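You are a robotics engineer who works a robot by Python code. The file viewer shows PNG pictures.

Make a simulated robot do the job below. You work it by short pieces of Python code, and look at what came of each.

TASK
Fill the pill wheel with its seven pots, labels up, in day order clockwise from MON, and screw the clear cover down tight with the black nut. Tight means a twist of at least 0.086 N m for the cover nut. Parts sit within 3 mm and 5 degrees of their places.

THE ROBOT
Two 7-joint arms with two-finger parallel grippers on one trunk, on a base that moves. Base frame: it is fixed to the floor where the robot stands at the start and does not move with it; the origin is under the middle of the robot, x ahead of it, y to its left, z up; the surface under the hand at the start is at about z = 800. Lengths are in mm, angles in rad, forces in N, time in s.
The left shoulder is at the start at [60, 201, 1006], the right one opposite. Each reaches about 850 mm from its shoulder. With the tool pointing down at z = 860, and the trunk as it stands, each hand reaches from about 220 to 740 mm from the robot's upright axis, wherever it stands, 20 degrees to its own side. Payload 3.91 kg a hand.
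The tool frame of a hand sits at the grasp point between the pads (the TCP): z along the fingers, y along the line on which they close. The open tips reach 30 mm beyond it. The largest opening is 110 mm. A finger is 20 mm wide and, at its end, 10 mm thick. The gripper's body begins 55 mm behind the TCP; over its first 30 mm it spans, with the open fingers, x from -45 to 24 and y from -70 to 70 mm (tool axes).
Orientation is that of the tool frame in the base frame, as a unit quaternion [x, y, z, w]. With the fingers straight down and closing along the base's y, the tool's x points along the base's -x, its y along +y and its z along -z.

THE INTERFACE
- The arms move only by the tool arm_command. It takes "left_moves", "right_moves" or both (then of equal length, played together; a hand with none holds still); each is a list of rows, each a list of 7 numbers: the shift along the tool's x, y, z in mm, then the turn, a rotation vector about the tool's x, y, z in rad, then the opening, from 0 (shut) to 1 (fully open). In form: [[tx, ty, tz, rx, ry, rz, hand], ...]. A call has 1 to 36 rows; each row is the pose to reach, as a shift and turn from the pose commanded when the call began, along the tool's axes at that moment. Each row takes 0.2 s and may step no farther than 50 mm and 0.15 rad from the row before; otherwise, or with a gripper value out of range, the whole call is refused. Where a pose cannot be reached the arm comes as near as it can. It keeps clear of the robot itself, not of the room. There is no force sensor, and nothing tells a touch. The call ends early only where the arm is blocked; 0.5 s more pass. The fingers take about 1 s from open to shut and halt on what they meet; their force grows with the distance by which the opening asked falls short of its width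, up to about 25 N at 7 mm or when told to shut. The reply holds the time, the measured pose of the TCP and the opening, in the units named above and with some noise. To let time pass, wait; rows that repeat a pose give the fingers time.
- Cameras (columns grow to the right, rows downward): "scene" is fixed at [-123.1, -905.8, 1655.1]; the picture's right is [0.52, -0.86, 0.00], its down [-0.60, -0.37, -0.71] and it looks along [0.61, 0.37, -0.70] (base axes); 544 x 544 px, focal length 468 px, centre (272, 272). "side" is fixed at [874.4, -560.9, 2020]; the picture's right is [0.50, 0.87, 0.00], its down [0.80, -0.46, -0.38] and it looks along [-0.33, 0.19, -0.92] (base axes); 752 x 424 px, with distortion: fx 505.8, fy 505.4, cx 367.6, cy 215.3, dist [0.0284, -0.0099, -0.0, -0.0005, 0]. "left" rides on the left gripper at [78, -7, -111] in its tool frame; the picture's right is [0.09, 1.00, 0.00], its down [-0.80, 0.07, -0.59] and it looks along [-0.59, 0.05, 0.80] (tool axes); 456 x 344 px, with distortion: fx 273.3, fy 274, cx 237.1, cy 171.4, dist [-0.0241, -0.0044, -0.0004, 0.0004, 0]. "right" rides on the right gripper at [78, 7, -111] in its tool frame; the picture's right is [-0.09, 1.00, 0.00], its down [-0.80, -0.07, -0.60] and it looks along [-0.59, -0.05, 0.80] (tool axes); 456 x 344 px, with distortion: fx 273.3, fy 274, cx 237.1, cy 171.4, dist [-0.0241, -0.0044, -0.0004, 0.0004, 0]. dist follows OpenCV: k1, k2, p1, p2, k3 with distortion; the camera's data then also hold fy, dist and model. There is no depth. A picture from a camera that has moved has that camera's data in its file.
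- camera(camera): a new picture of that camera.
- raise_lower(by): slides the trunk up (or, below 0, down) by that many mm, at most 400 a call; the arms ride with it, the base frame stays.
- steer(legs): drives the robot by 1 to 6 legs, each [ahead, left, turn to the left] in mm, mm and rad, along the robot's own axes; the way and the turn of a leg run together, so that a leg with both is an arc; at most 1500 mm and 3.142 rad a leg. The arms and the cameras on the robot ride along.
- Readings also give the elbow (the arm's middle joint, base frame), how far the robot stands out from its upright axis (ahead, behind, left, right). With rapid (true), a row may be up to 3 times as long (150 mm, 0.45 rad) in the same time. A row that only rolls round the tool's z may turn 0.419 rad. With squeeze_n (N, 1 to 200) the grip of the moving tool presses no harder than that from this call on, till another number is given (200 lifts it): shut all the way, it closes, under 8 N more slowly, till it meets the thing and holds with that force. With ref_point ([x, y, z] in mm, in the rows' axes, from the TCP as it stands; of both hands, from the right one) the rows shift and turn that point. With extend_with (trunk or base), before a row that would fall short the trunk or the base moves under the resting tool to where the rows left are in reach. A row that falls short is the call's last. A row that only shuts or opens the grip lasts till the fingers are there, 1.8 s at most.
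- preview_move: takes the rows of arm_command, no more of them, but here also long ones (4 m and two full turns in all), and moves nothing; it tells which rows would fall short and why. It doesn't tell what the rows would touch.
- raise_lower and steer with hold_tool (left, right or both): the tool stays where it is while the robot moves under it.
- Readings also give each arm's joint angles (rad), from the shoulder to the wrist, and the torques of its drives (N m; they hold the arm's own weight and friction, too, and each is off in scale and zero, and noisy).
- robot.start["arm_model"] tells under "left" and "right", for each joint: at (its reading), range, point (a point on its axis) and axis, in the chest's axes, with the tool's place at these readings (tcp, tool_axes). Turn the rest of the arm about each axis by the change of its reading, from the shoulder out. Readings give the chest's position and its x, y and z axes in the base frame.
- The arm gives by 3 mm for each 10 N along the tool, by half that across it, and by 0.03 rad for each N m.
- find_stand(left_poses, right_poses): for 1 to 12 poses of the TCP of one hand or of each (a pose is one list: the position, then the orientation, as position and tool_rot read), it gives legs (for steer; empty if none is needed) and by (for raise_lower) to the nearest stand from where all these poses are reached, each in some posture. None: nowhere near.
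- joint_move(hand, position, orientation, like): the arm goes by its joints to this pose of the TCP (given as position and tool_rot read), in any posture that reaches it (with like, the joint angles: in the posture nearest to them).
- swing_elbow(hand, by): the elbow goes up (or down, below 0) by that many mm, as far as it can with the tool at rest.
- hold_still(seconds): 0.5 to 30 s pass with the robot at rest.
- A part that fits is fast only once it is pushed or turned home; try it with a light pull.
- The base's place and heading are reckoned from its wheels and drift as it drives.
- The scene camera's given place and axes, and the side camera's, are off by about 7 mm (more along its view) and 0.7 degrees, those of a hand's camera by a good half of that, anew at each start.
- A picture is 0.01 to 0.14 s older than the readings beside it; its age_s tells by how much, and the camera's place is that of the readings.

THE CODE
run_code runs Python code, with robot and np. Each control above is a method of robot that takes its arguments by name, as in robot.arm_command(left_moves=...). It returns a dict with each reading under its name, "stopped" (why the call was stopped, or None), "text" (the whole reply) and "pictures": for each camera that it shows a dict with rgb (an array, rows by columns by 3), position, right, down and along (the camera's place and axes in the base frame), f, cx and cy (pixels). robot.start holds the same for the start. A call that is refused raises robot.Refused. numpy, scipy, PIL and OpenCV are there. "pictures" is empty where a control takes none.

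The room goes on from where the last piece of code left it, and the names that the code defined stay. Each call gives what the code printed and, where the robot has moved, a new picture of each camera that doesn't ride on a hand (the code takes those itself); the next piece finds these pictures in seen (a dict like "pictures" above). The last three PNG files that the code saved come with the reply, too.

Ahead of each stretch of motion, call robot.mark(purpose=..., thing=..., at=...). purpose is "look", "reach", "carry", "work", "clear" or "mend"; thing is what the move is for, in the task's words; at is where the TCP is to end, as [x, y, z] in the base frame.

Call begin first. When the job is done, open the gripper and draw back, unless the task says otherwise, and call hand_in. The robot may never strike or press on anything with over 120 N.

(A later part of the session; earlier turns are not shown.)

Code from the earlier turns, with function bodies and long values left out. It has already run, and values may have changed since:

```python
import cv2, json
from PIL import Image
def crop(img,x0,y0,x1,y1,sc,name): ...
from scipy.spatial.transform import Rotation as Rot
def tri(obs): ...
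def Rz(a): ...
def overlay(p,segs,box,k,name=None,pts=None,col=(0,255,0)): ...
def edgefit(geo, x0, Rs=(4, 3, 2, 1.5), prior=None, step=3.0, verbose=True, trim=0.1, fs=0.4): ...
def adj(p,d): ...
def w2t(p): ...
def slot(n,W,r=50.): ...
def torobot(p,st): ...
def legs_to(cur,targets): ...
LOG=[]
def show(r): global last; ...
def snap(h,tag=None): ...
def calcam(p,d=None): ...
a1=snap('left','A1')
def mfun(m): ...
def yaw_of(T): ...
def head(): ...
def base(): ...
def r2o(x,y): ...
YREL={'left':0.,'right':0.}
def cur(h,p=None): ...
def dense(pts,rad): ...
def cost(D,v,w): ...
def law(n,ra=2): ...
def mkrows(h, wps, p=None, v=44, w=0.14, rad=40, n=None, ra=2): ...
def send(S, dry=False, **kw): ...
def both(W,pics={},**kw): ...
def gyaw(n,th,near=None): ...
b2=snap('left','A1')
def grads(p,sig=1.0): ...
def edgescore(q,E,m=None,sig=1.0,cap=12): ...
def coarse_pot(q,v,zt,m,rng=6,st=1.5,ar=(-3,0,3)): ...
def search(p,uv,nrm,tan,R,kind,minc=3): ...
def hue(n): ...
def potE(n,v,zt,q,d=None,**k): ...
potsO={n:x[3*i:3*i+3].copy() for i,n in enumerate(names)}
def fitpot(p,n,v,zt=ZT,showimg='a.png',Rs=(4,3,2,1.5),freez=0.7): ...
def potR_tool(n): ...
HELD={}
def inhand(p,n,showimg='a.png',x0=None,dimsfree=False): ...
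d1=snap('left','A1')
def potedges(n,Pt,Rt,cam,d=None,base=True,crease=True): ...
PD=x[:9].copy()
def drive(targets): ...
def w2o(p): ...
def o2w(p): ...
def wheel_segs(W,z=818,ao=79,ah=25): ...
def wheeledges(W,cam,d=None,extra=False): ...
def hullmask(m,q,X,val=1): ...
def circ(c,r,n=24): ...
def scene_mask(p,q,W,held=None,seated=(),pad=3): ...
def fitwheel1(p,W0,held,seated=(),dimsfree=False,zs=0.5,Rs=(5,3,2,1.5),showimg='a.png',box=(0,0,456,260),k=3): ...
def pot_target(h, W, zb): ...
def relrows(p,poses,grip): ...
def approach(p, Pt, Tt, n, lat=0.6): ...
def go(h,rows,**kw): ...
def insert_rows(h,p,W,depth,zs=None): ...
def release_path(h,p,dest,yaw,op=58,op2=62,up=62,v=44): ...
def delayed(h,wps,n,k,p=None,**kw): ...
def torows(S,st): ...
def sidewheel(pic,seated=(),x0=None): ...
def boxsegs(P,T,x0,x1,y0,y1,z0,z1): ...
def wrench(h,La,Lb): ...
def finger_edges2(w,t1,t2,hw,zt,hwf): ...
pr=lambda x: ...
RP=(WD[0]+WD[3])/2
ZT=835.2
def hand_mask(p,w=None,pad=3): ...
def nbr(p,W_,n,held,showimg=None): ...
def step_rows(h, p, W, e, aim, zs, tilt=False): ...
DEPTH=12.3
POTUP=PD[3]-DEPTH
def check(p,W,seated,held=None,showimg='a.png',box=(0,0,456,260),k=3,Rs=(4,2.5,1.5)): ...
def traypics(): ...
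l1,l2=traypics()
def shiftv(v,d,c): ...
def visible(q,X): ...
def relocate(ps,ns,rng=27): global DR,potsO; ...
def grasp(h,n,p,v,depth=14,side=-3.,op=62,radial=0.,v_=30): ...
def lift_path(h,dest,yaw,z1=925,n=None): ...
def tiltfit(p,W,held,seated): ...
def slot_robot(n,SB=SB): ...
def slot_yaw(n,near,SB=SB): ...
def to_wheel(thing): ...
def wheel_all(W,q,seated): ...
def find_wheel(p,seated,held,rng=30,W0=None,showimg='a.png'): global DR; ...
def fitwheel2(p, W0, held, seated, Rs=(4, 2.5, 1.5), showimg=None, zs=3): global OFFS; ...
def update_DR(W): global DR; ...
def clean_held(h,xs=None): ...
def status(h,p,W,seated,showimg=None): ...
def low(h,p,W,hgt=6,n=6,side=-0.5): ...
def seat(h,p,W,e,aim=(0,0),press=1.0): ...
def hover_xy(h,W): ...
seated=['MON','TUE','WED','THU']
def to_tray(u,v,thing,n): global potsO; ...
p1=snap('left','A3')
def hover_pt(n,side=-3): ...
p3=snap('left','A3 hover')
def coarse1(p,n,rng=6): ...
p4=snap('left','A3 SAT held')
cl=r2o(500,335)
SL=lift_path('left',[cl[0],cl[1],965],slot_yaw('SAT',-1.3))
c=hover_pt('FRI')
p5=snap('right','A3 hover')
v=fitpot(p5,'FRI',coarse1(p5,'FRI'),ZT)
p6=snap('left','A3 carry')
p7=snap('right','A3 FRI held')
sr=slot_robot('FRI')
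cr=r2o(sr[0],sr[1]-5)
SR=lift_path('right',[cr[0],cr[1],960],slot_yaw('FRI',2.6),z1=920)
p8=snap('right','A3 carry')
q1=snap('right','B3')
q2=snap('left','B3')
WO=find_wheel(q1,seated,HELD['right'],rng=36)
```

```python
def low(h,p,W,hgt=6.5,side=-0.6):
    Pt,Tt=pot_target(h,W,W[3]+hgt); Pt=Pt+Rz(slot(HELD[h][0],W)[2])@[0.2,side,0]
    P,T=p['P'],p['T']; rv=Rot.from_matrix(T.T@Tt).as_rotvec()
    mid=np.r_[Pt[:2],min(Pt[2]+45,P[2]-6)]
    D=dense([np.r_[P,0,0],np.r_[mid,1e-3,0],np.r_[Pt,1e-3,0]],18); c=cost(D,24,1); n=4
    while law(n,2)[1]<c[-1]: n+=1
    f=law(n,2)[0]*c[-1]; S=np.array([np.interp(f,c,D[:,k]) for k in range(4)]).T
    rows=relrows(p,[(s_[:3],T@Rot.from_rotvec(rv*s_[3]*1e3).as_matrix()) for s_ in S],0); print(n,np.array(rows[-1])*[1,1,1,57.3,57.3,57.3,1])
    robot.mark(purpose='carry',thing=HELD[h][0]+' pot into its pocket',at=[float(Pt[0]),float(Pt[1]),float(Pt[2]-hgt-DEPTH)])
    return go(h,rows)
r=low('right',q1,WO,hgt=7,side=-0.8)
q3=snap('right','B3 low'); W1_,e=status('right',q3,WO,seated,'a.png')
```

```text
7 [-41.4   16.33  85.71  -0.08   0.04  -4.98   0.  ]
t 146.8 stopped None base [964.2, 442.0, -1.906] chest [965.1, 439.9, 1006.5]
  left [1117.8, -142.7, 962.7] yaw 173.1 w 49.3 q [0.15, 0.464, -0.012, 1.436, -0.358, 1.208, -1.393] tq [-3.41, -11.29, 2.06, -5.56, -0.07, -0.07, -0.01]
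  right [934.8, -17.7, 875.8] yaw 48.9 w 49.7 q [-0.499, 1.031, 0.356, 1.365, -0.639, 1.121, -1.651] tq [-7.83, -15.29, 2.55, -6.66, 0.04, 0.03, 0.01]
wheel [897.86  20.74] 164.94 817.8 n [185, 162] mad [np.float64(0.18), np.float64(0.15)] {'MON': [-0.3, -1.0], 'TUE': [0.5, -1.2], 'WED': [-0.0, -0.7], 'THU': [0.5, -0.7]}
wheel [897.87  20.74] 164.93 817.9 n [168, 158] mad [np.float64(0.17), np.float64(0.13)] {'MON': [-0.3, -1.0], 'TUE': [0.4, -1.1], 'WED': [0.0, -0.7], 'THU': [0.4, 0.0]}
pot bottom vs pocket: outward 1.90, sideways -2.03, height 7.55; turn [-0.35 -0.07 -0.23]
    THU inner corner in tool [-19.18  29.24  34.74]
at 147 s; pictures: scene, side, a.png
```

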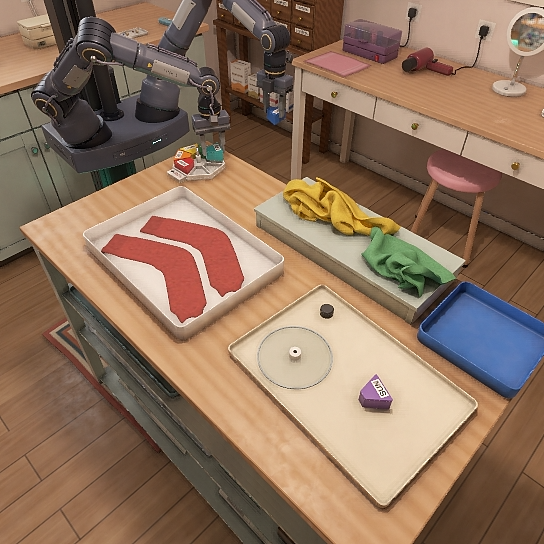

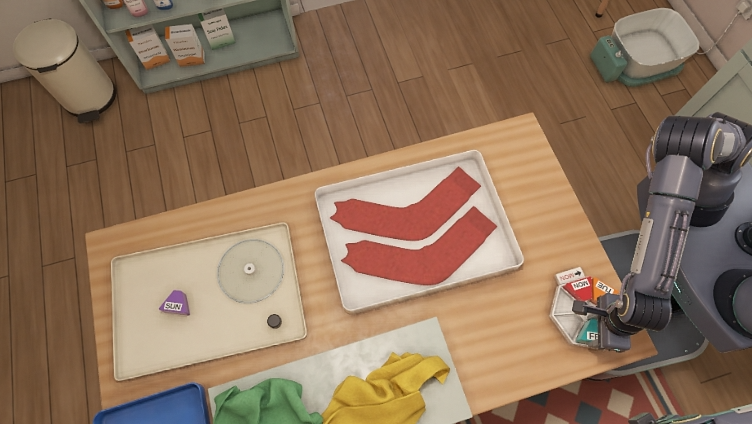

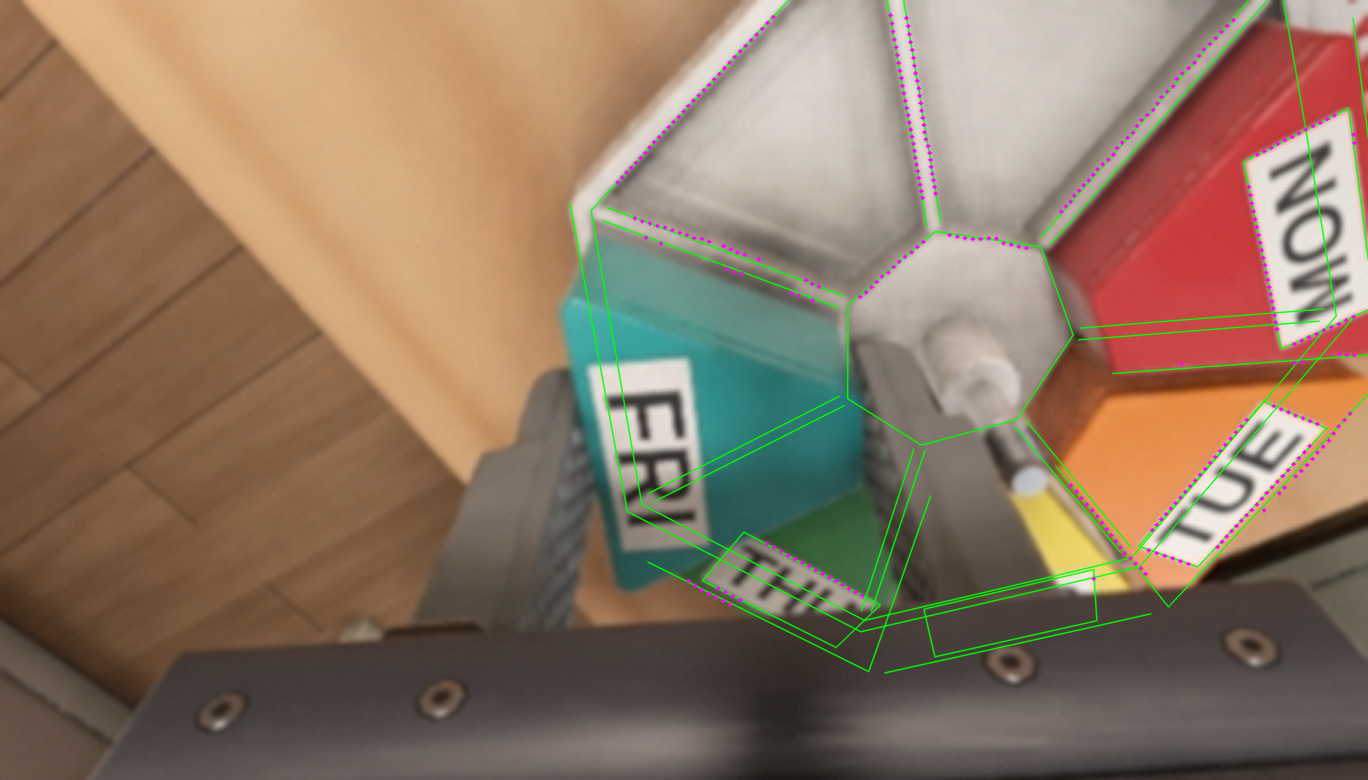

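```python
def seat(h,p,W,e,aim=(0,0),press=1.0):
    zs=[z for z in [max(e[2]-2.0,1.5),0,-4,-8.5,-11.8,-DEPTH-press] if z<e[2]-0.3]
    Pt,Tt=pot_target(h,W,W[3]); yaw=Rot.from_matrix(p['T'].T@Tt).as_rotvec()[2]
    r=go(h,step_rows(h,p,W,e,aim,zs,tilt=abs(yaw)>0.009)); print(wrench(h,LOG[-2],LOG[-1])[:2]); return r
def centred(e): return abs(e[0])<0.9 and abs(e[1])<1.1
r=go('right',step_rows('right',q3,W1_,e,(0.1,-0.1),[5.5,2.5]))
q4=snap('right','B3 low2'); W2_,e=status('right',q4,W1_,seated)
if centred(e):
    r=seat('right',q4,W2_,e)
    q5=snap('right','B3 in'); W3_,e=status('right',q5,W2_,seated,'a.png')
```

```text
t 147.5 stopped None base [964.2, 442.0, -1.906] chest [965.1, 439.8, 1006.5]
  left [1117.8, -142.7, 962.6] yaw 173.1 w 49.3 q [0.15, 0.464, -0.012, 1.436, -0.358, 1.208, -1.393] tq [-3.76, -11.21, 2.29, -5.15, -0.04, -0.08, 0.0]
  right [935.1, -13.3, 870.5] yaw 48.9 w 49.7 q [-0.499, 1.033, 0.354, 1.381, -0.642, 1.105, -1.642] tq [-7.98, -16.25, 2.46, -5.89, -0.03, -0.13, 0.08]
wheel [897.33  20.4 ] 164.82 819.2 n [187, 152] mad [np.float64(0.21), np.float64(0.15)] {'MON': [-0.2, -1.0], 'TUE': [0.7, -1.2], 'WED': [-0.0, -0.0], 'THU': [0.6, -0.6]}
wheel [897.34  20.39] 164.86 819.4 n [171, 154] mad [np.float64(0.2), np.float64(0.13)] {'MON': [-0.2, -1.0], 'TUE': [0.5, -1.1], 'WED': [0.0, 0.0], 'THU': [0.5, -0.6]}
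pot bottom vs pocket: outward 0.19, sideways 0.47, height 2.97; turn [-0.2  -0.09 -0.21]
    THU inner corner in tool [-16.4   26.98  30.21]
t 148.9 stopped None base [964.2, 442.0, -1.906] chest [965.1, 439.9, 1006.5]
  left [1117.7, -142.5, 962.8] yaw 173.1 w 49.3 q [0.15, 0.464, -0.012, 1.436, -0.358, 1.208, -1.393] tq [-3.39, -11.28, 1.92, -5.17, -0.04, -0.08, 0.06]
  right [933.8, -15.1, 855.5] yaw 48.9 w 49.7 q [-0.494, 1.056, 0.344, 1.391, -0.654, 1.072, -1.635] tq [-6.15, -13.54, 2.17, -5.13, -0.05, -0.3, 0.02]
(array([-1.56,  0.81, -5.74]), array([-0.02,  0.35,  0.06]))
wheel [897.6   20.77] 164.83 819.0 n [158, 83] mad [np.float64(0.18), np.float64(0.08)] {'MON': [-0.2, -0.7], 'TUE': [0.3, -1.4], 'WED': [-0.0, -0.0], 'THU': [0.2, -0.5]}
wheel [897.66  20.83] 164.72 818.6 n [158, 84] mad [np.float64(0.17), np.float64(0.07)] {'MON': [0.0, -0.8], 'TUE': [0.7, -0.7], 'WED': [-0.0, -0.0], 'THU': [0.4, -0.2]}
pot bottom vs pocket: outward -0.34, sideways 0.17, height -12.09; turn [-0.18 -0.2  -0.06]
    THU inner corner in tool [-16.92  26.64  15.09]
at 149 s; pictures: scene, side, a.png
```

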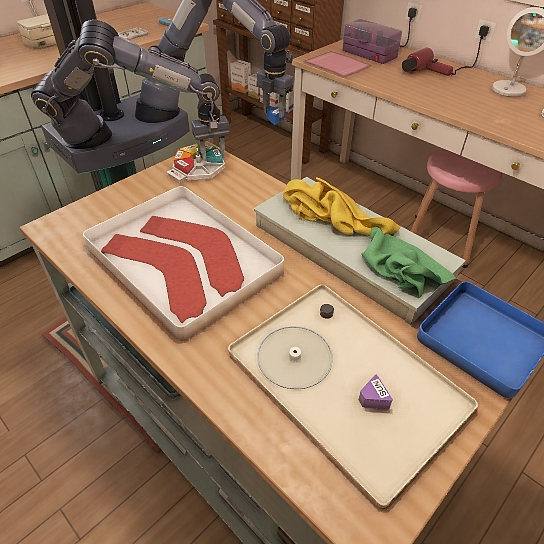

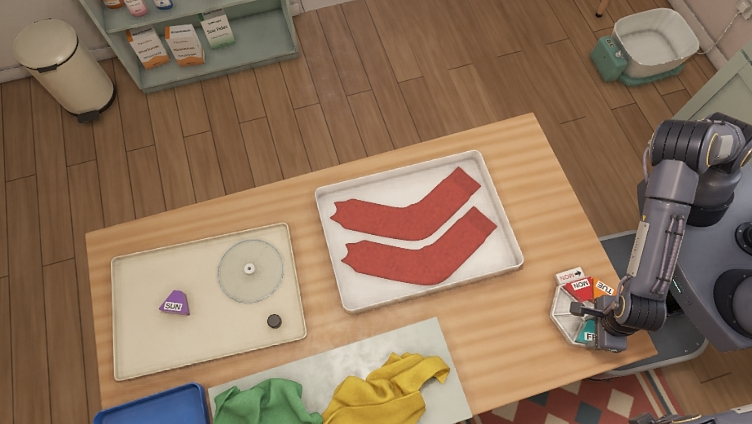

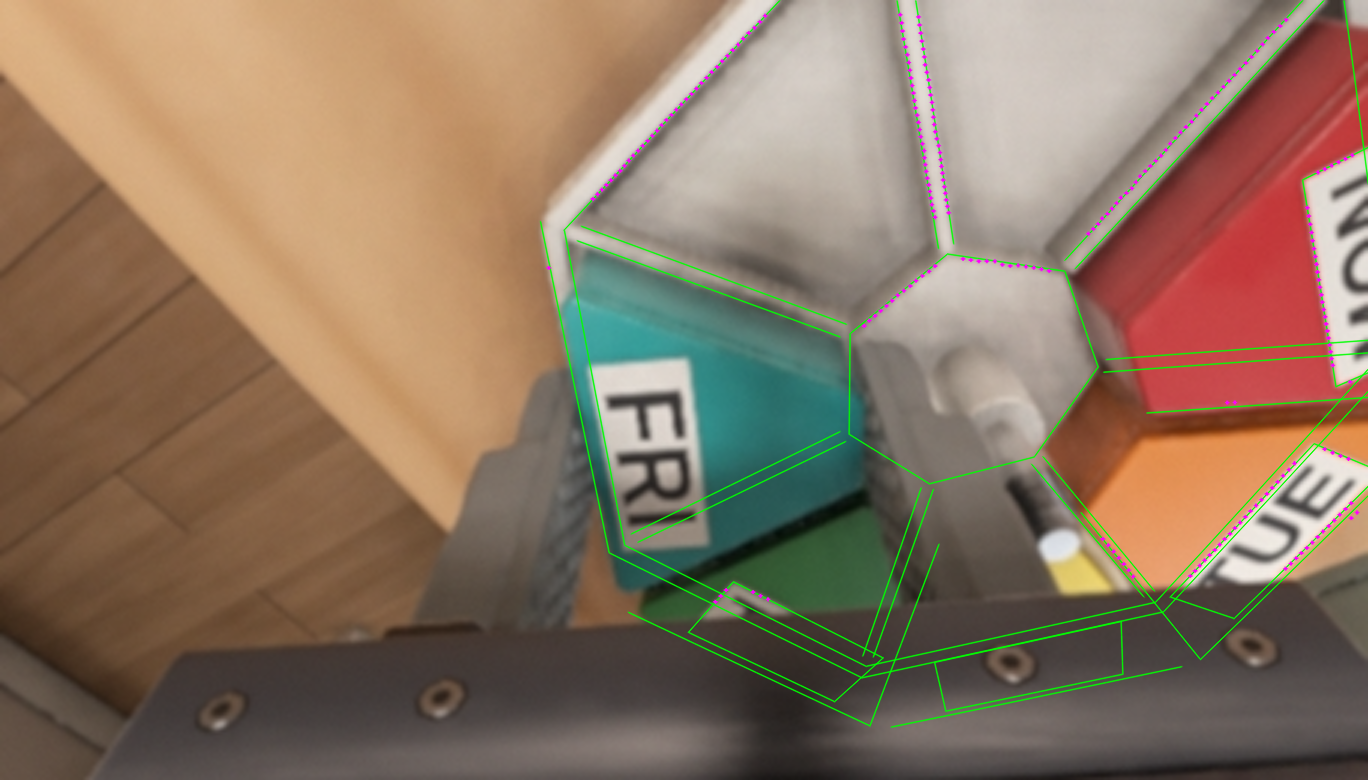

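```python
seated=['MON','TUE','WED','THU','FRI']; WO=np.r_[W1_[:3],818]
clean_held('left',[inhand(p,'SAT',x0=HELD['left'][1],showimg=None) for p in(p4,p6,q2)])
cr=r2o(490,-165)
SR=release_path('right',q5,[cr[0],cr[1],985],np.radians(66),op=57,op2=57)
t=hover_xy('left',WO); y=gyaw('SAT',slot('SAT',WO)[2],YREL['left']); print(np.degrees(y))
SL=delayed('left',[[t[0],t[1],940,y,0]],len(SR[0]),5)
def gaps(SL,SR):
    n_=max(len(SL[0]),len(SR[0])); print([int(np.linalg.norm(SL[0][min(i,len(SL[0])-1)][:2]-SR[0][min(i,len(SR[0])-1)][:2])) for i in range(n_)])
gaps(SL,SR)
robot.mark(purpose='carry',thing='SAT pot over its pocket (the right hand lets go of FRI)',at=[float(t[0]),float(t[1]),940.])
r=send({'right':SR,'left':SL})
q6=snap('left','B3 hover'); WO=find_wheel(q6,seated,HELD['left'],rng=6,W0=WO)
```

```text
n [250] mad [0.17]
SAT in hand [ 2.03 -0.19 16.96] [-0.04 -0.07  0.25] []
n [249] mad [0.14]
SAT in hand [ 1.92 -0.15 16.97] [0.03 0.07 0.11] []
n [244] mad [0.19]
SAT in hand [ 2.31 -0.25 16.47] [-0.51 -0.08 -0.25] []
('SAT', array([ 2.08, -0.1 , 16.8 ,  0.  ,  0.  ,  0.  ]))
-73.00237539920178
[224, 224, 224, 230, 251, 265, 270, 267, 265, 262, 260, 258, 257, 255, 254, 253, 253]
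rows 17 preview: every row is in reach
t 154.1 stopped None base [964.2, 442.0, -1.906] chest [964.6, 439.9, 1005.5]
  left [895.6, -30.8, 940.5] yaw 177.9 w 49.3 q [-0.321, 0.586, 0.058, 1.634, -0.41, 1.093, -0.677] tq [-3.65, -10.62, 2.64, -4.68, -0.1, 0.03, 0.06]
  right [649.1, 31.4, 984.0] yaw -43.1 w 56.9 q [-0.215, 0.499, 0.016, 1.531, -0.372, 1.218, -0.777] tq [-6.71, -11.6, 1.58, -7.41, 0.03, -0.01, 0.02]
wheel [899.71  19.49] 164.71 818.9 n [21, 303] mad [np.float64(0.51), np.float64(0.11)] {'MON': [-0.5, -0.1], 'TUE': [-0.5, -0.5], 'WED': [-1.6, -0.4], 'THU': [-0.5, -1.0], 'FRI': [-0.7, -0.1]}
wheel [899.66  19.7 ] 164.57 819.4 n [18, 265] mad [np.float64(0.3), np.float64(0.11)] {'MON': [-0.9, 0.3], 'TUE': [-1.1, -0.5], 'WED': [0.7, 0.6], 'THU': [-0.3, -1.3], 'FRI': [-0.5, -0.1]}
coarse (np.float64(3.0), np.float64(-3.0)) shift [ 1.79 -1.04] -0.36
at 154 s; pictures: scene, side, a.png
```

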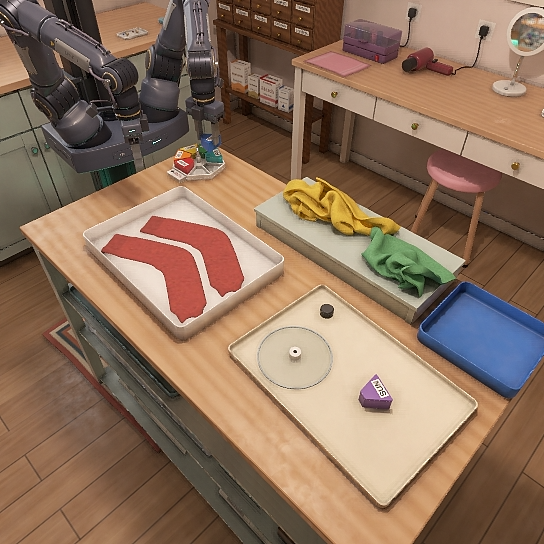

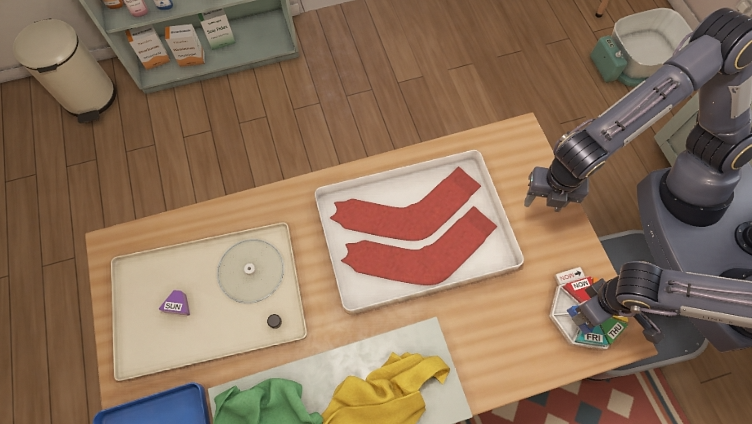

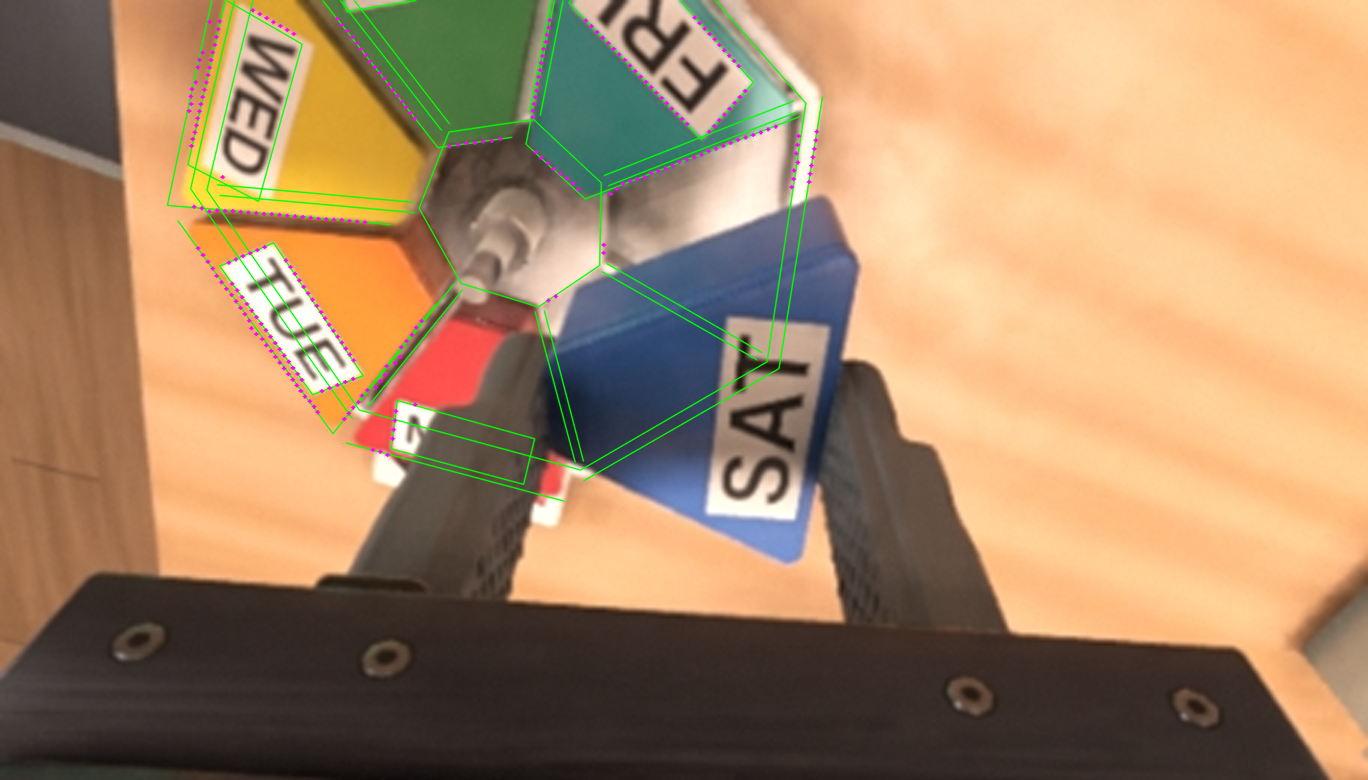

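```python
OFF0={'MON':[-0.2,-0.7,0],'TUE':[0.45,-0.9,0],'WED':[-0.4,-0.6,0],'THU':[0.2,-0.3,0],'FRI':[-0.3,0.1,0]}
def post_edges(W,cam,zs=(40,53),r=3.3):
    c=np.array([W[0],W[1],0.]); d=cam-c; d[2]=0; d/=np.linalg.norm(d); t=np.array([-d[1],d[0],0])
    return [(c+sg*r*t+[0,0,W[3]+zs[0]],c+sg*r*t+[0,0,W[3]+zs[1]],None) for sg in(-1,1)]
def seatv(n,W,o):
    v=slot(n,W,RP); v[:2]+=(Rz(v[2])@np.r_[o[0],o[1],0])[:2]; v[2]+=o[2]; return v
def fitwheel2(p,W0,held,seated,Rs=(4,2.5,1.5),showimg=None,zs=3,so=None):
    so=(0.05 if Rs[0]>2.6 else 0.35) if so is None else so
    q=calcam(p); m1_=mfun(scene_mask(p,q,W0,held,seated,pad=2)); m2_=mfun(scene_mask(p,q,W0,held))
    k=len(seated); o0=np.concatenate([OFF0[n] for n in seated]) if k else np.zeros(0)
    def g(x):
        out=[(q,wheeledges(x[:4],q['position']),m1_)]; E=[]
        for i,n in enumerate(seated): E+=potE(n,seatv(n,x,x[4+3*i:7+3*i]),x[3]+POTUP,q,base=False,crease=False)
        if k: out.append((q,E,m2_))
        return out
    pr=lambda x:np.r_[(x[3]-W0[3])/zs*0.3,(x[4:]-o0)/np.tile([so,so,so/35],k)*0.8]
    x,info=edgefit(g,np.r_[W0[:4],o0],Rs=Rs,step=2.5,prior=pr,verbose=False)
    print('wheel',x[:2],np.degrees(x[2]).round(2),x[3].round(1),'n',[len(r_) for r_ in info['rs']],'mad',[float(np.median(abs(r_)).round(2)) for r_ in info['rs'] if len(r_)],{n:(x[4+3*i:6+3*i].round(1).tolist()) for i,n in enumerate(seated)})
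    if showimg:
        G=g(x); segs=[(e[0],e[1]) for e in G[-1][1] if e[2]]
        c=circ([x[0],x[1],x[3]+54.5],3.3); segs+=[(c[i],c[(i+1)%24]) for i in range(24)]
        overlay(q,segs,(0,0,456,260),3,showimg,pts=np.vstack([m_[2] for m_ in info['M']]))
    global OFFS; OFFS={n:x[4+3*i:7+3*i] for i,n in enumerate(seated)}
    return x[:4]
W=fitwheel2(q6,np.r_[WO[:3],818],HELD['left'],seated,Rs=(4,3,2,1.5)); WO=fitwheel2(q6,W,HELD['left'],seated,Rs=(2,1.5),showimg='a.png')
```

```text
wheel [898.77  19.38] 164.72 817.2 n [20, 295] mad [0.29, 0.17] {'MON': [-0.2, -0.7], 'TUE': [0.4, -0.9], 'WED': [-0.4, -0.6], 'THU': [0.2, -0.3], 'FRI': [-0.3, 0.1]}
wheel [898.98  19.3 ] 164.69 817.8 n [22, 297] mad [0.49, 0.15] {'MON': [-0.3, -0.7], 'TUE': [0.2, -1.0], 'WED': [-0.6, -0.4], 'THU': [0.2, -0.5], 'FRI': [-0.4, 0.3]}
at 154 s; pictures: a.png
```

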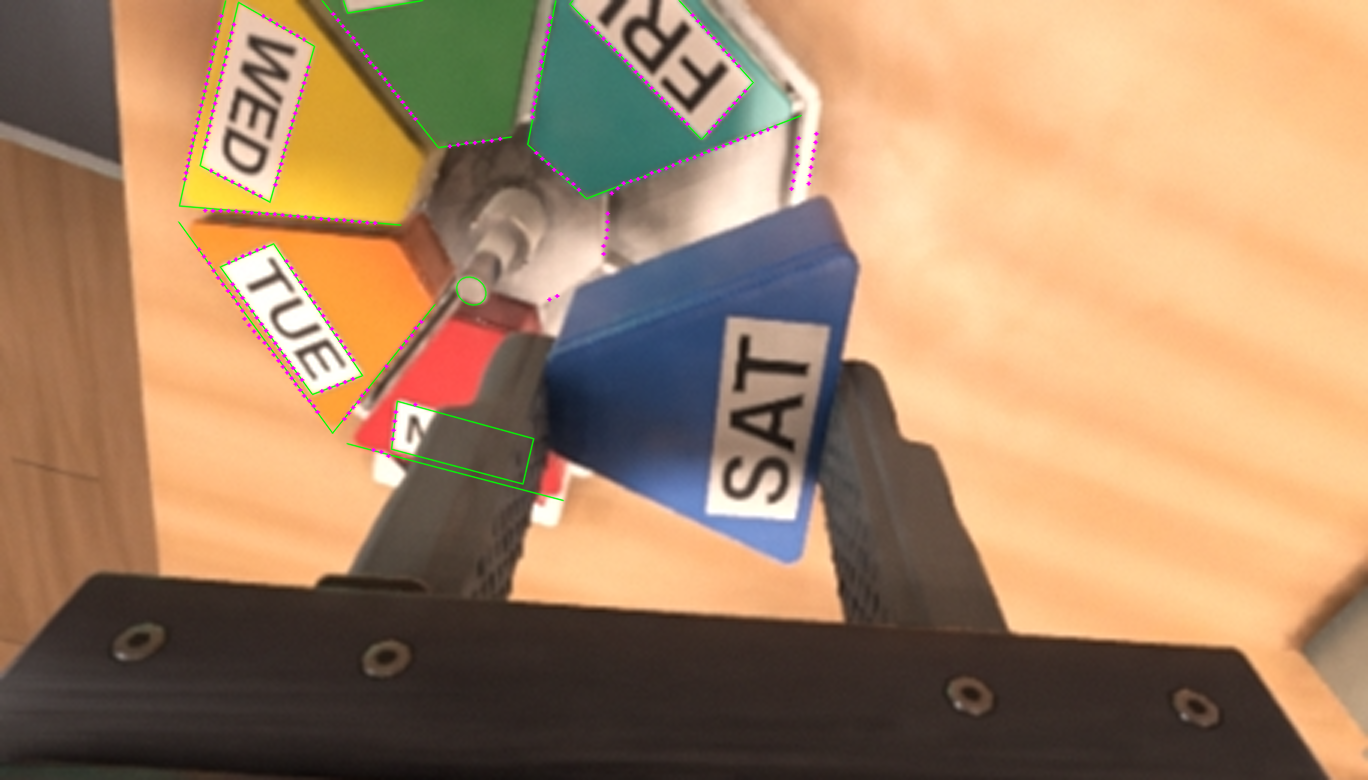

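```python
r=low('left',q6,WO,hgt=6,side=-0.3)
q7=snap('left','B3 low'); W1_,e=status('left',q7,WO,seated,'a.png')
```

```text
5 [-1.38 -0.48 65.61  0.09 -0.23  0.31  0.  ]
t 155.3 stopped None base [964.2, 442.0, -1.906] chest [964.5, 439.8, 1005.5]
  left [894.0, -30.0, 876.5] yaw 177.5 w 49.3 q [-0.293, 0.688, 0.031, 1.71, -0.454, 0.906, -0.651] tq [-3.97, -12.06, 2.33, -4.27, -0.13, -0.09, 0.09]
  right [649.1, 31.4, 984.0] yaw -43.1 w 56.9 q [-0.215, 0.499, 0.016, 1.531, -0.372, 1.218, -0.777] tq [-6.52, -11.76, 1.72, -7.42, 0.04, -0.01, 0.04]
wheel [898.44  19.87] 164.87 817.9 n [42, 401] mad [0.19, 0.22] {'MON': [-0.2, -0.7], 'TUE': [0.4, -0.9], 'WED': [-0.5, -0.6], 'THU': [0.2, -0.3], 'FRI': [-0.3, 0.1]}
wheel [898.61  19.9 ] 164.88 818.0 n [43, 397] mad [0.13, 0.12] {'MON': [-0.2, -0.7], 'TUE': [0.4, -0.9], 'WED': [-0.7, -0.5], 'THU': [0.2, -0.2], 'FRI': [-0.4, -0.1]}
pot bottom vs pocket: outward -1.27, sideways -0.43, height 6.74; turn [-0.13 -0.16 -0.34]
    FRI inner corner in tool [ 15.58 -26.54  34.69]
at 155 s; pictures: scene, side, a.png
```

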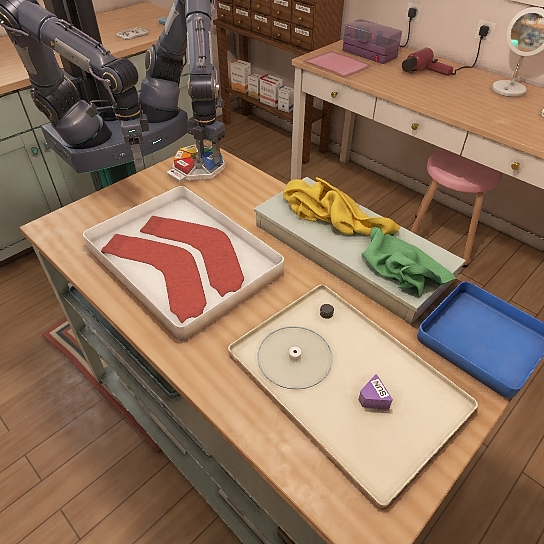

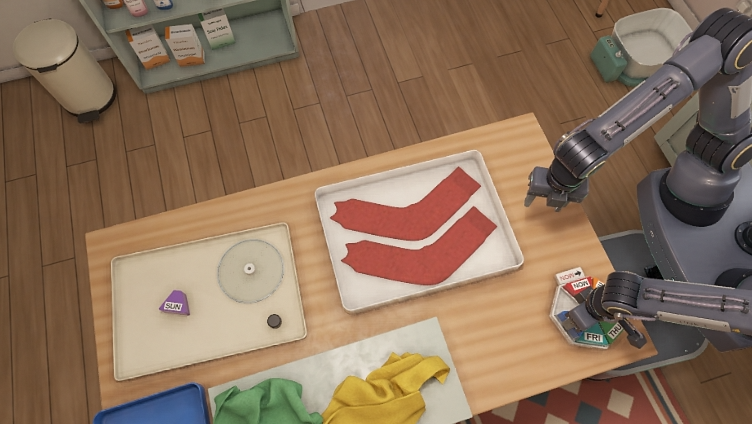

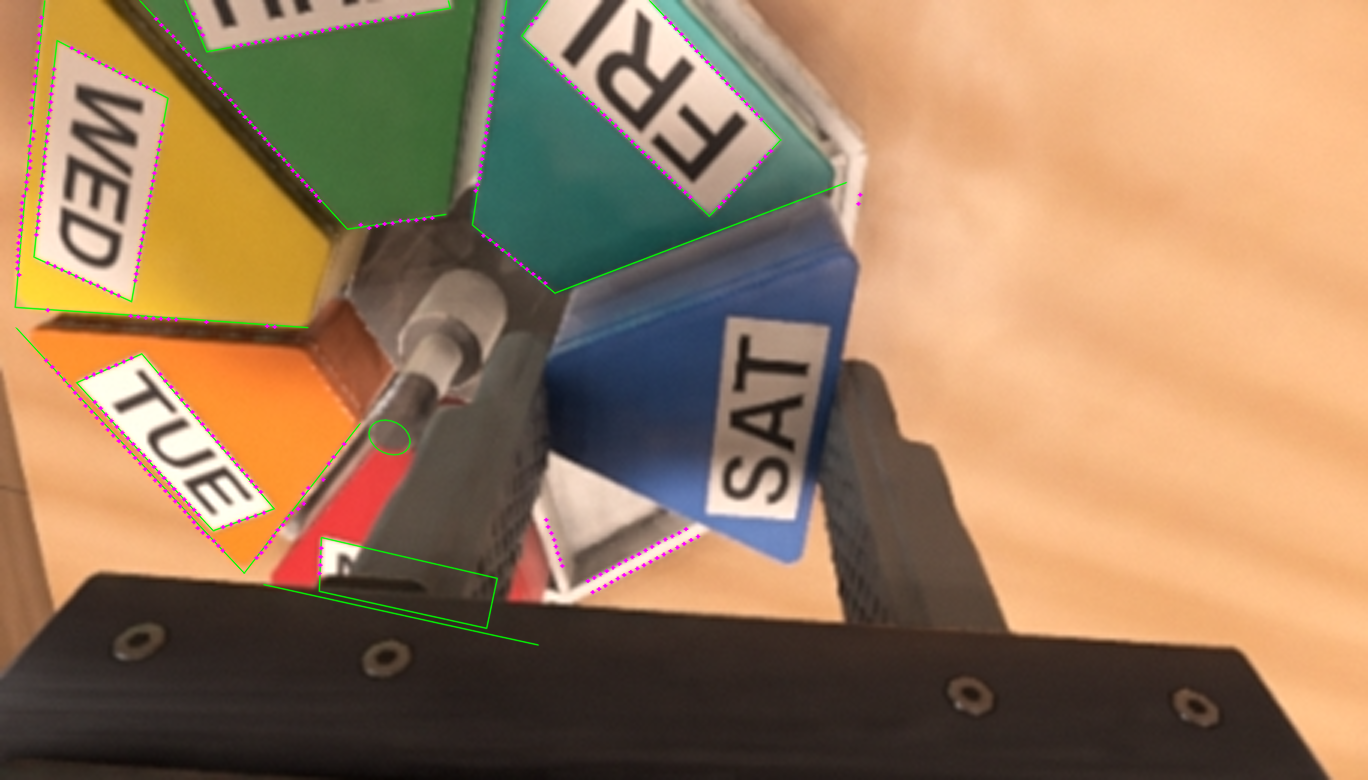

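```python
r=seat('left',q7,W1_,e,aim=(0.15,0.15))
q8=snap('left','B3 in'); W2_,e=status('left',q8,W1_,seated,'a.png')
```

```text
t 156.7 stopped None base [964.2, 442.0, -1.906] chest [964.6, 440.2, 1005.6]
  left [894.0, -29.4, 856.4] yaw 177.6 w 49.3 q [-0.283, 0.73, 0.023, 1.707, -0.464, 0.869, -0.646] tq [-3.28, -10.8, 1.53, -4.18, -0.5, -0.55, -0.03]
  right [649.1, 31.7, 984.1] yaw -43.1 w 56.9 q [-0.215, 0.499, 0.016, 1.531, -0.372, 1.218, -0.777] tq [-6.41, -11.12, 1.82, -7.45, 0.04, -0.06, -0.01]
(array([-0.12, -1.85, -4.56]), array([ 0.21,  0.16, -0.12]))
wheel [897.82  19.57] 164.75 816.7 n [33, 325] mad [0.13, 0.27] {'MON': [-0.2, -0.7], 'TUE': [0.4, -0.9], 'WED': [-0.5, -0.6], 'THU': [0.2, -0.2], 'FRI': [-0.3, 0.1]}
wheel [897.99  19.56] 164.72 816.9 n [26, 311] mad [0.12, 0.11] {'MON': [-0.2, -0.7], 'TUE': [0.2, -0.9], 'WED': [-0.7, -0.6], 'THU': [0.2, 0.1], 'FRI': [-0.4, -0.0]}
pot bottom vs pocket: outward 0.84, sideways 0.30, height -12.21; turn [ 0.06  0.06 -0.08]
    FRI inner corner in tool [ 15.05 -28.7   15.89]
at 157 s; pictures: scene, side, a.png
```

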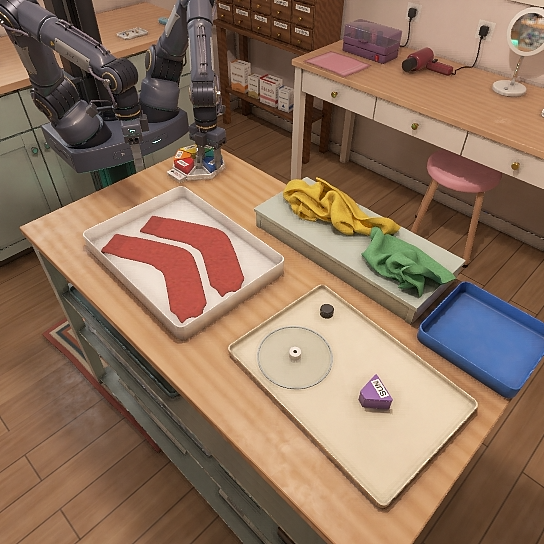

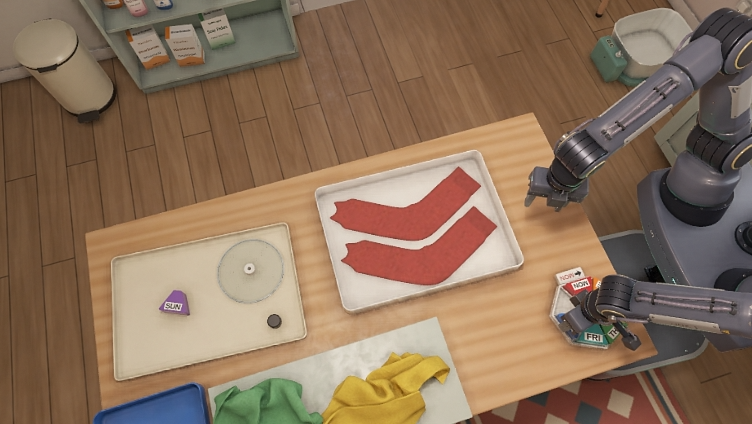

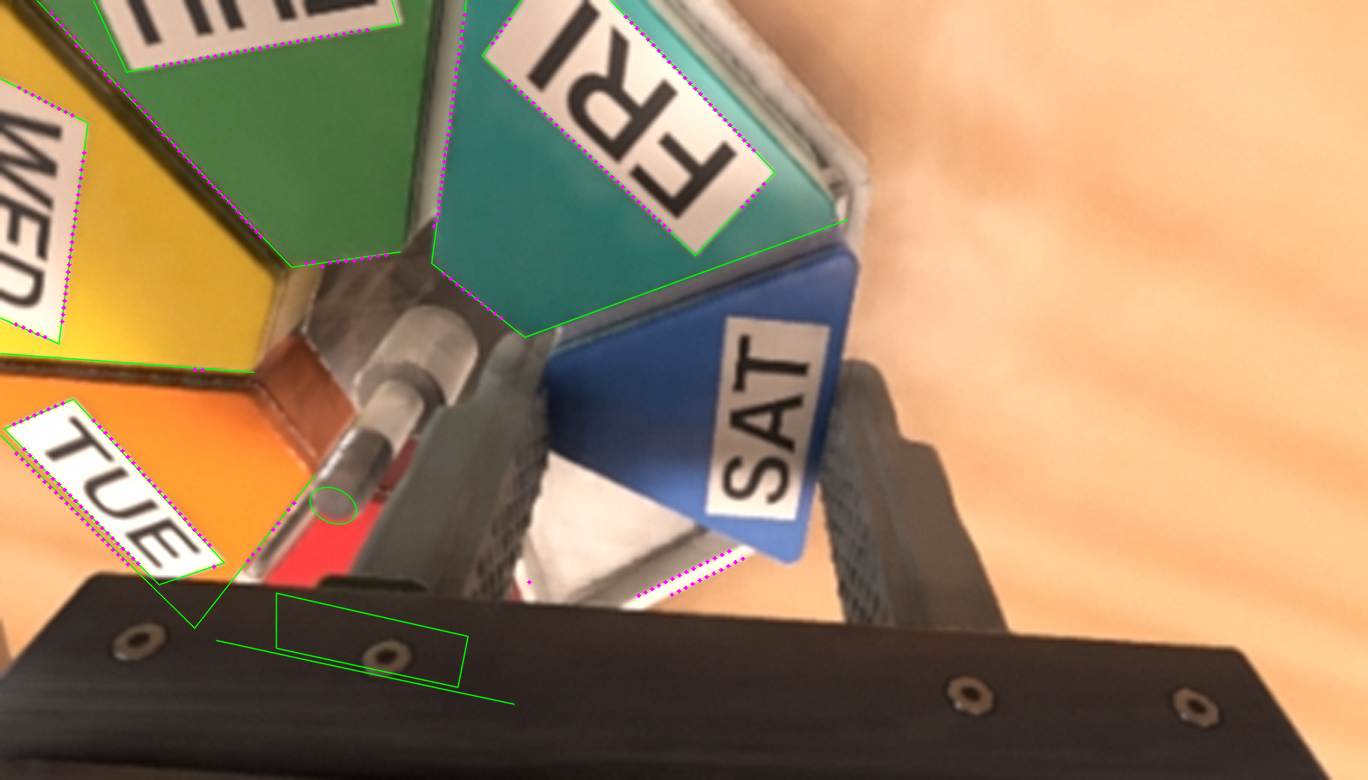

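```python
OFF0['SAT']=[0.7,0.3,0]; seated=['MON','TUE','WED','THU','FRI','SAT']
def arcs(c,r,kind,cam=None,side=None,n=36,R=None,lim=0.15):
    a=np.arange(n+1)*2*np.pi/n; k=r/np.cos(np.pi/n)*(1-(np.pi/n)**2/6)
    U=np.c_[np.cos(a),np.sin(a),np.zeros(n+1)]
    if R is not None: U=U@R.T
    X=np.array(c)+k*U; E=[]
    for i in range(n):
        kd=kind
        if side is not None:
            m=(U[i]+U[i+1])/2; d=cam-X[i]; ax=np.cross(U[0],U[1]); ax/=np.linalg.norm(ax); d=d-ax*(d@ax); f=m@d/np.linalg.norm(d)
            if (side=='near' and f<lim) or (side=='far' and f>-lim): kd=None
        E.append((X[i],X[i+1],kd,'arc'))
    return E
def cylsil(c0,c1,r,cam,kind):
    ax=np.array(c1)-c0; ax=ax/np.linalg.norm(ax); d=cam-c0; d=d-ax*(d@ax); L=np.linalg.norm(d); d/=L; t=np.cross(ax,d)
    s_=r/L; return [(c0+r*(sg*t*np.sqrt(1-s_*s_)+d*s_),c1+r*(sg*t*np.sqrt(1-s_*s_)+d*s_),kind) for sg in(-1,1)]
print('hub top',tri([(calcam(a1),(335.7,117.5)),(calcam(b2),(352,40.5)),(calcam(d1),(402,158.7))]))
print('nut top',tri([(calcam(b2),(216.8,100)),(calcam(d1),(253,208))]))
ims=[cv2.resize(im,None,fx=7,fy=7,interpolation=cv2.INTER_CUBIC) for im in(b2['rgb'][10:80,320:390],d1['rgb'][120:190,365:435],l1['rgb'][110:180,175:245])]
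ims2=[cv2.resize(im,None,fx=7,fy=7,interpolation=cv2.INTER_CUBIC) for im in(b2['rgb'][60:130,180:250],d1['rgb'][160:230,215:285],p1['rgb'][0:70,386:456])]
Image.fromarray(np.vstack([np.hstack(ims),np.hstack(ims2)])).save('a.png')
crop(d1['rgb'],290,40,456,230,6,'b.png')
```

```text
hub top (array([ 406.63, -642.51,  818.13]), [array([-0.38,  0.23]), array([1.17, 0.91]), array([-0.72, -0.61])])
nut top (array([ 552.11, -649.77,  825.24]), [array([ 0.34, -0.12]), array([-0.36,  0.12])])
at 157 s; pictures: a.png, b.png
```

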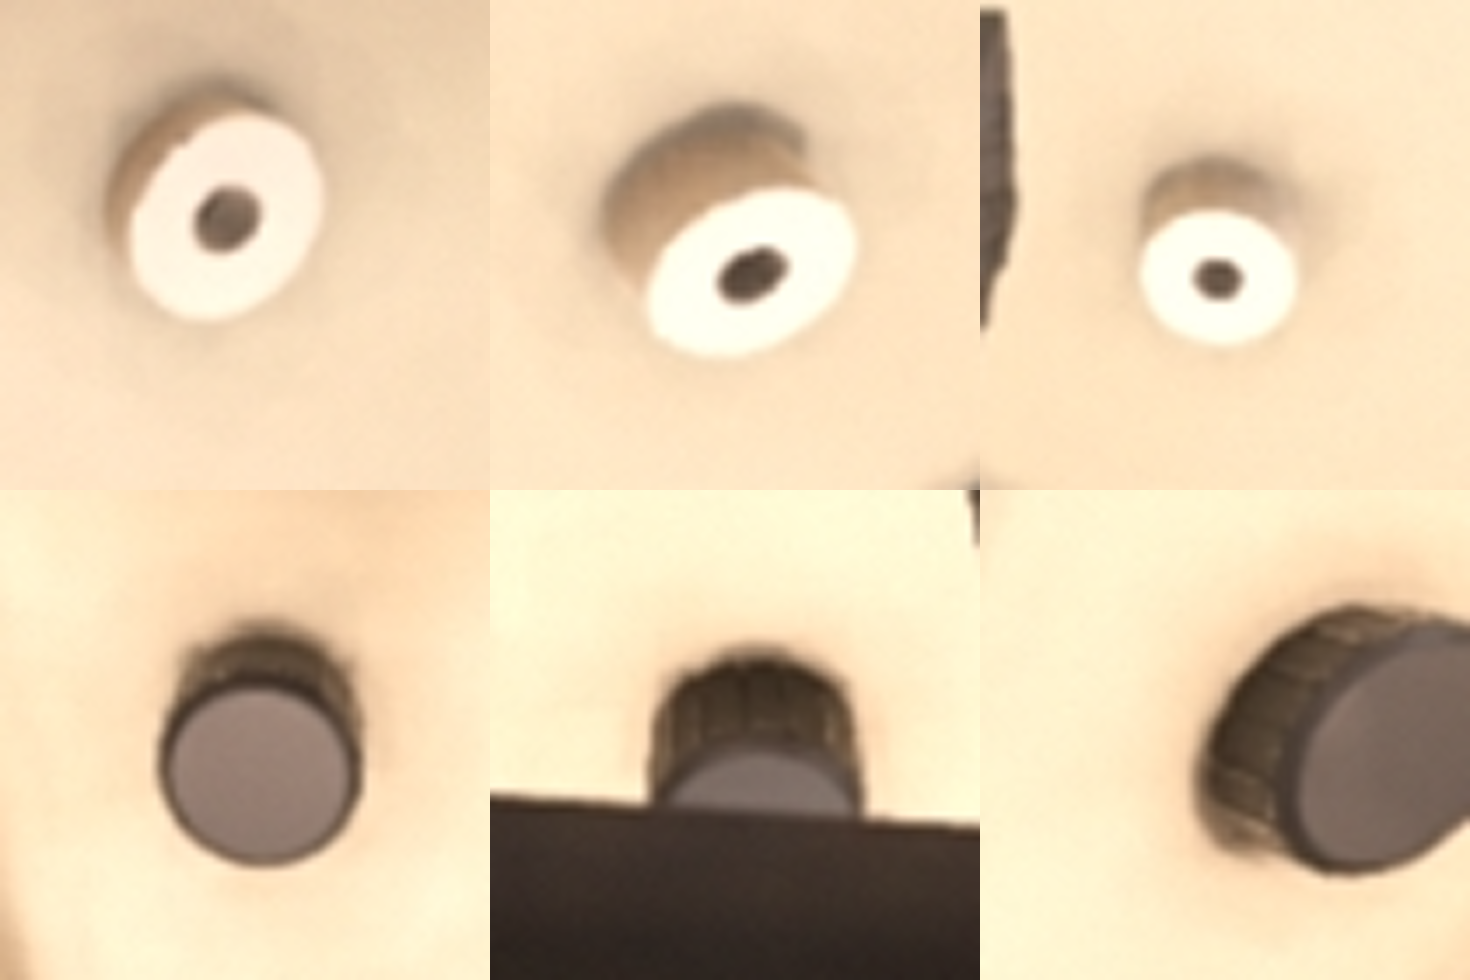

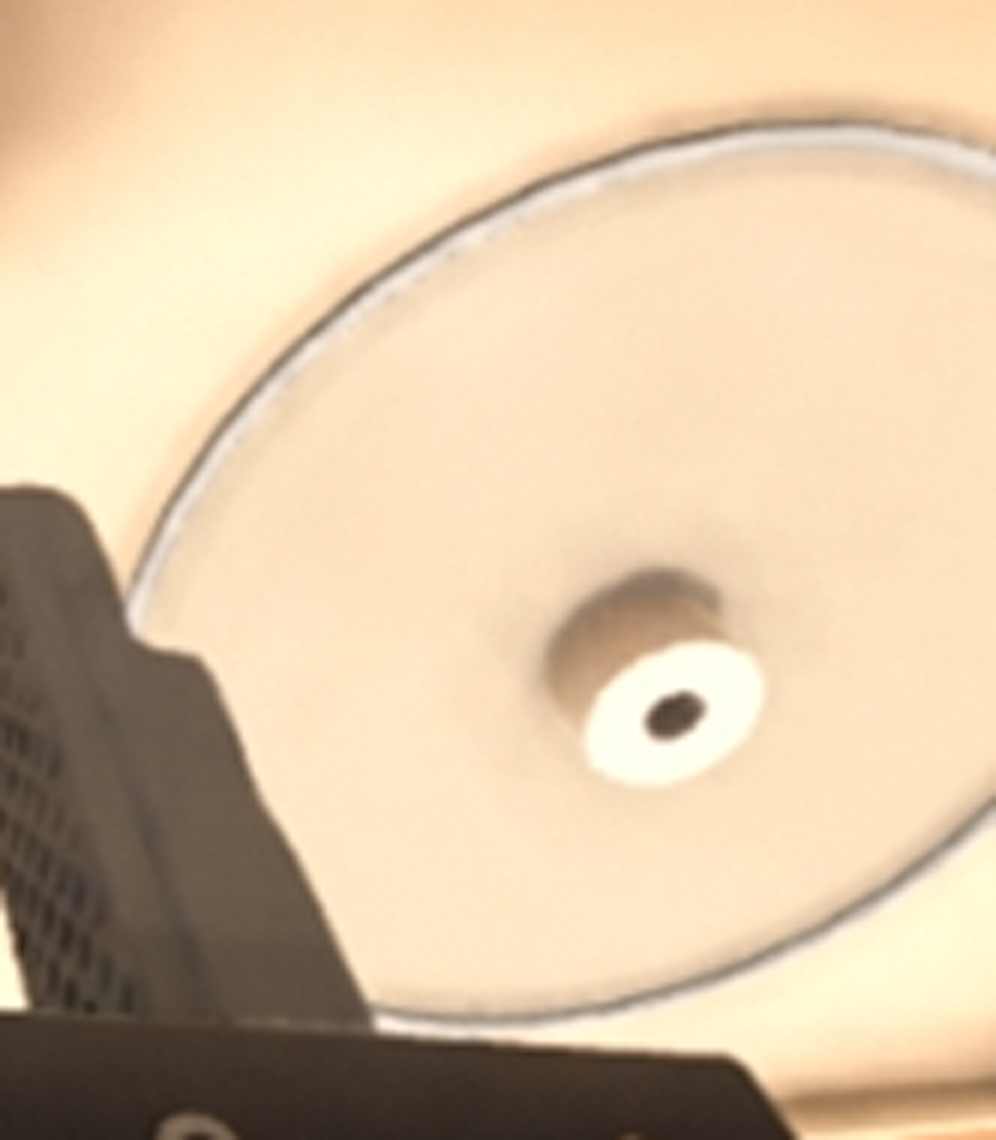

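```python
ZF=ZT-PD[3]
# CD: hub height over the underside, hub radius, hole radius, disc radius, disc thickness
CD=np.array([20.,13.,4.4,80.,2.5])
def cover_edges(c,cam,d=None,R=None,base=True):
    hh,rh,ro,rd,td=CD if d is None else d; R=np.eye(3) if R is None else R; up=R[:,2]; c=np.array(c,float); top=c+hh*up
    E=arcs(top,rh,('lum',1,top[None]),R=R,n=24)+arcs(top,ro,('lum',-1,top[None]),R=R,n=12)
    E+=arcs(c,rh,('lum',-1,c[None]) if base else None,cam,'near',R=R,n=24,lim=0.3)
    E+=arcs(c,rd,('lum',-1,c[None]),cam,'near',R=R,n=72)+arcs(c+td*up,rd,('lum',-1,c[None]),cam,'far',R=R,n=72)
    return E
PS=[a1,b2,d1]; MS=[mfun(hand_mask(p)) for p in PS]
def g(x):
    out=[]
    for i,p in enumerate(PS):
        q=adj(calcam(p),np.r_[x[7+3*i:10+3*i],0,0,0]); out.append((q,cover_edges([x[0],x[1],ZF],q['position'],x[2:7]),MS[i]))
    return out
x,info=edgefit(g,np.r_[407,-642.5,CD,np.zeros(9)],Rs=(5,3,2,1.5),step=2,prior=lambda x:np.r_[x[7:]/np.tile([2,2,0.7],3)*0.5,(x[6]-2.5)/1])
print(x[:7],x[7:],info['sd'][:7]); CD=x[2:7].copy(); COVW=np.r_[x[:2]+[4,6],0]
G=g(x)
a=overlay(G[1][0],[(e[0],e[1]) for e in G[1][1] if e[2]],(255,0,456,125),6);b=overlay(G[2][0],[(e[0],e[1]) for e in G[2][1] if e[2]],(255,50,456,220),6)
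Image.fromarray(np.vstack([a,b])).save('a.png')
# ND: height, radius, top radius, chamfer drop
ND=np.array([21.,15.,13.,1.5])
def nut_edges(c,cam,d=None,R=None):
    hh,r,rt,ch=ND if d is None else d; R=np.eye(3) if R is None else R; up=R[:,2]; c=np.array(c,float); top=c+hh*up; sh=top-ch*up; mid=(c+hh/2*up)[None]
    E=arcs(sh,r,('lum',-1,top[None]),cam,'far',R=R,n=24,lim=-0.05)+arcs(top,rt,('lum',1,top[None]),cam,'near',R=R,n=24,lim=-0.3)
    E+=arcs(c,r,('lum',-1,mid),cam,'near',R=R,n=24)+cylsil(c,sh,r,cam,('lum',-1,mid))
    return E
PS=[b2,d1]; MS=[mfun(hand_mask(p,pad=2)) for p in PS]; dd=[x[10:13],x[13:16]]
def g(y):
    out=[]
    for i,p in enumerate(PS):
        q=adj(calcam(p),np.r_[dd[i]+y[6+3*i:9+3*i],0,0,0]); out.append((q,nut_edges([y[0],y[1],ZF],q['position'],y[2:6]),MS[i]))
    return out
y,info=edgefit(g,np.r_[553,-649,ND,np.zeros(6)],Rs=(5,3,2,1.5),step=1.5,prior=lambda y:np.r_[y[6:]/0.7*0.5,(y[5]-1.5)/1])
print(y,info['sd'][:6]); G=g(y); ND=y[2:6].copy(); NUTW=np.r_[y[:2]+[4,6],0]
a=overlay(G[0][0],[(e[0],e[1]) for e in G[0][1] if e[2]],(185,65,250,125),10);b=overlay(G[1][0],[(e[0],e[1]) for e in G[1][1] if e[2]],(220,165,285,225),10)
Image.fromarray(np.hstack([a,b])).save('b.png'); print(w2t(COVW),w2t(NUTW))
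```

```text
n [107, 153, 151] mad [0.34, 0.33, 0.17]
[ 407.15 -642.63   18.38   13.03    4.17   81.95    1.99] [ 0.59  0.23 -0.72 -0.79 -0.23  1.88  0.2   0.01 -0.94] [0.93 0.94 0.24 0.07 0.09 0.17 0.29]
n [72, 42] mad [0.1, 0.17]
[ 553.76 -646.09   19.03   16.08   13.53    1.25   -0.42    0.3    -0.1     0.42   -0.3     0.02] [0.42 0.48 0.39 0.11 0.13 0.35]
[ 545.02 -526.59] [ 688.58 -496.66]
at 157 s; pictures: a.png, b.png
```

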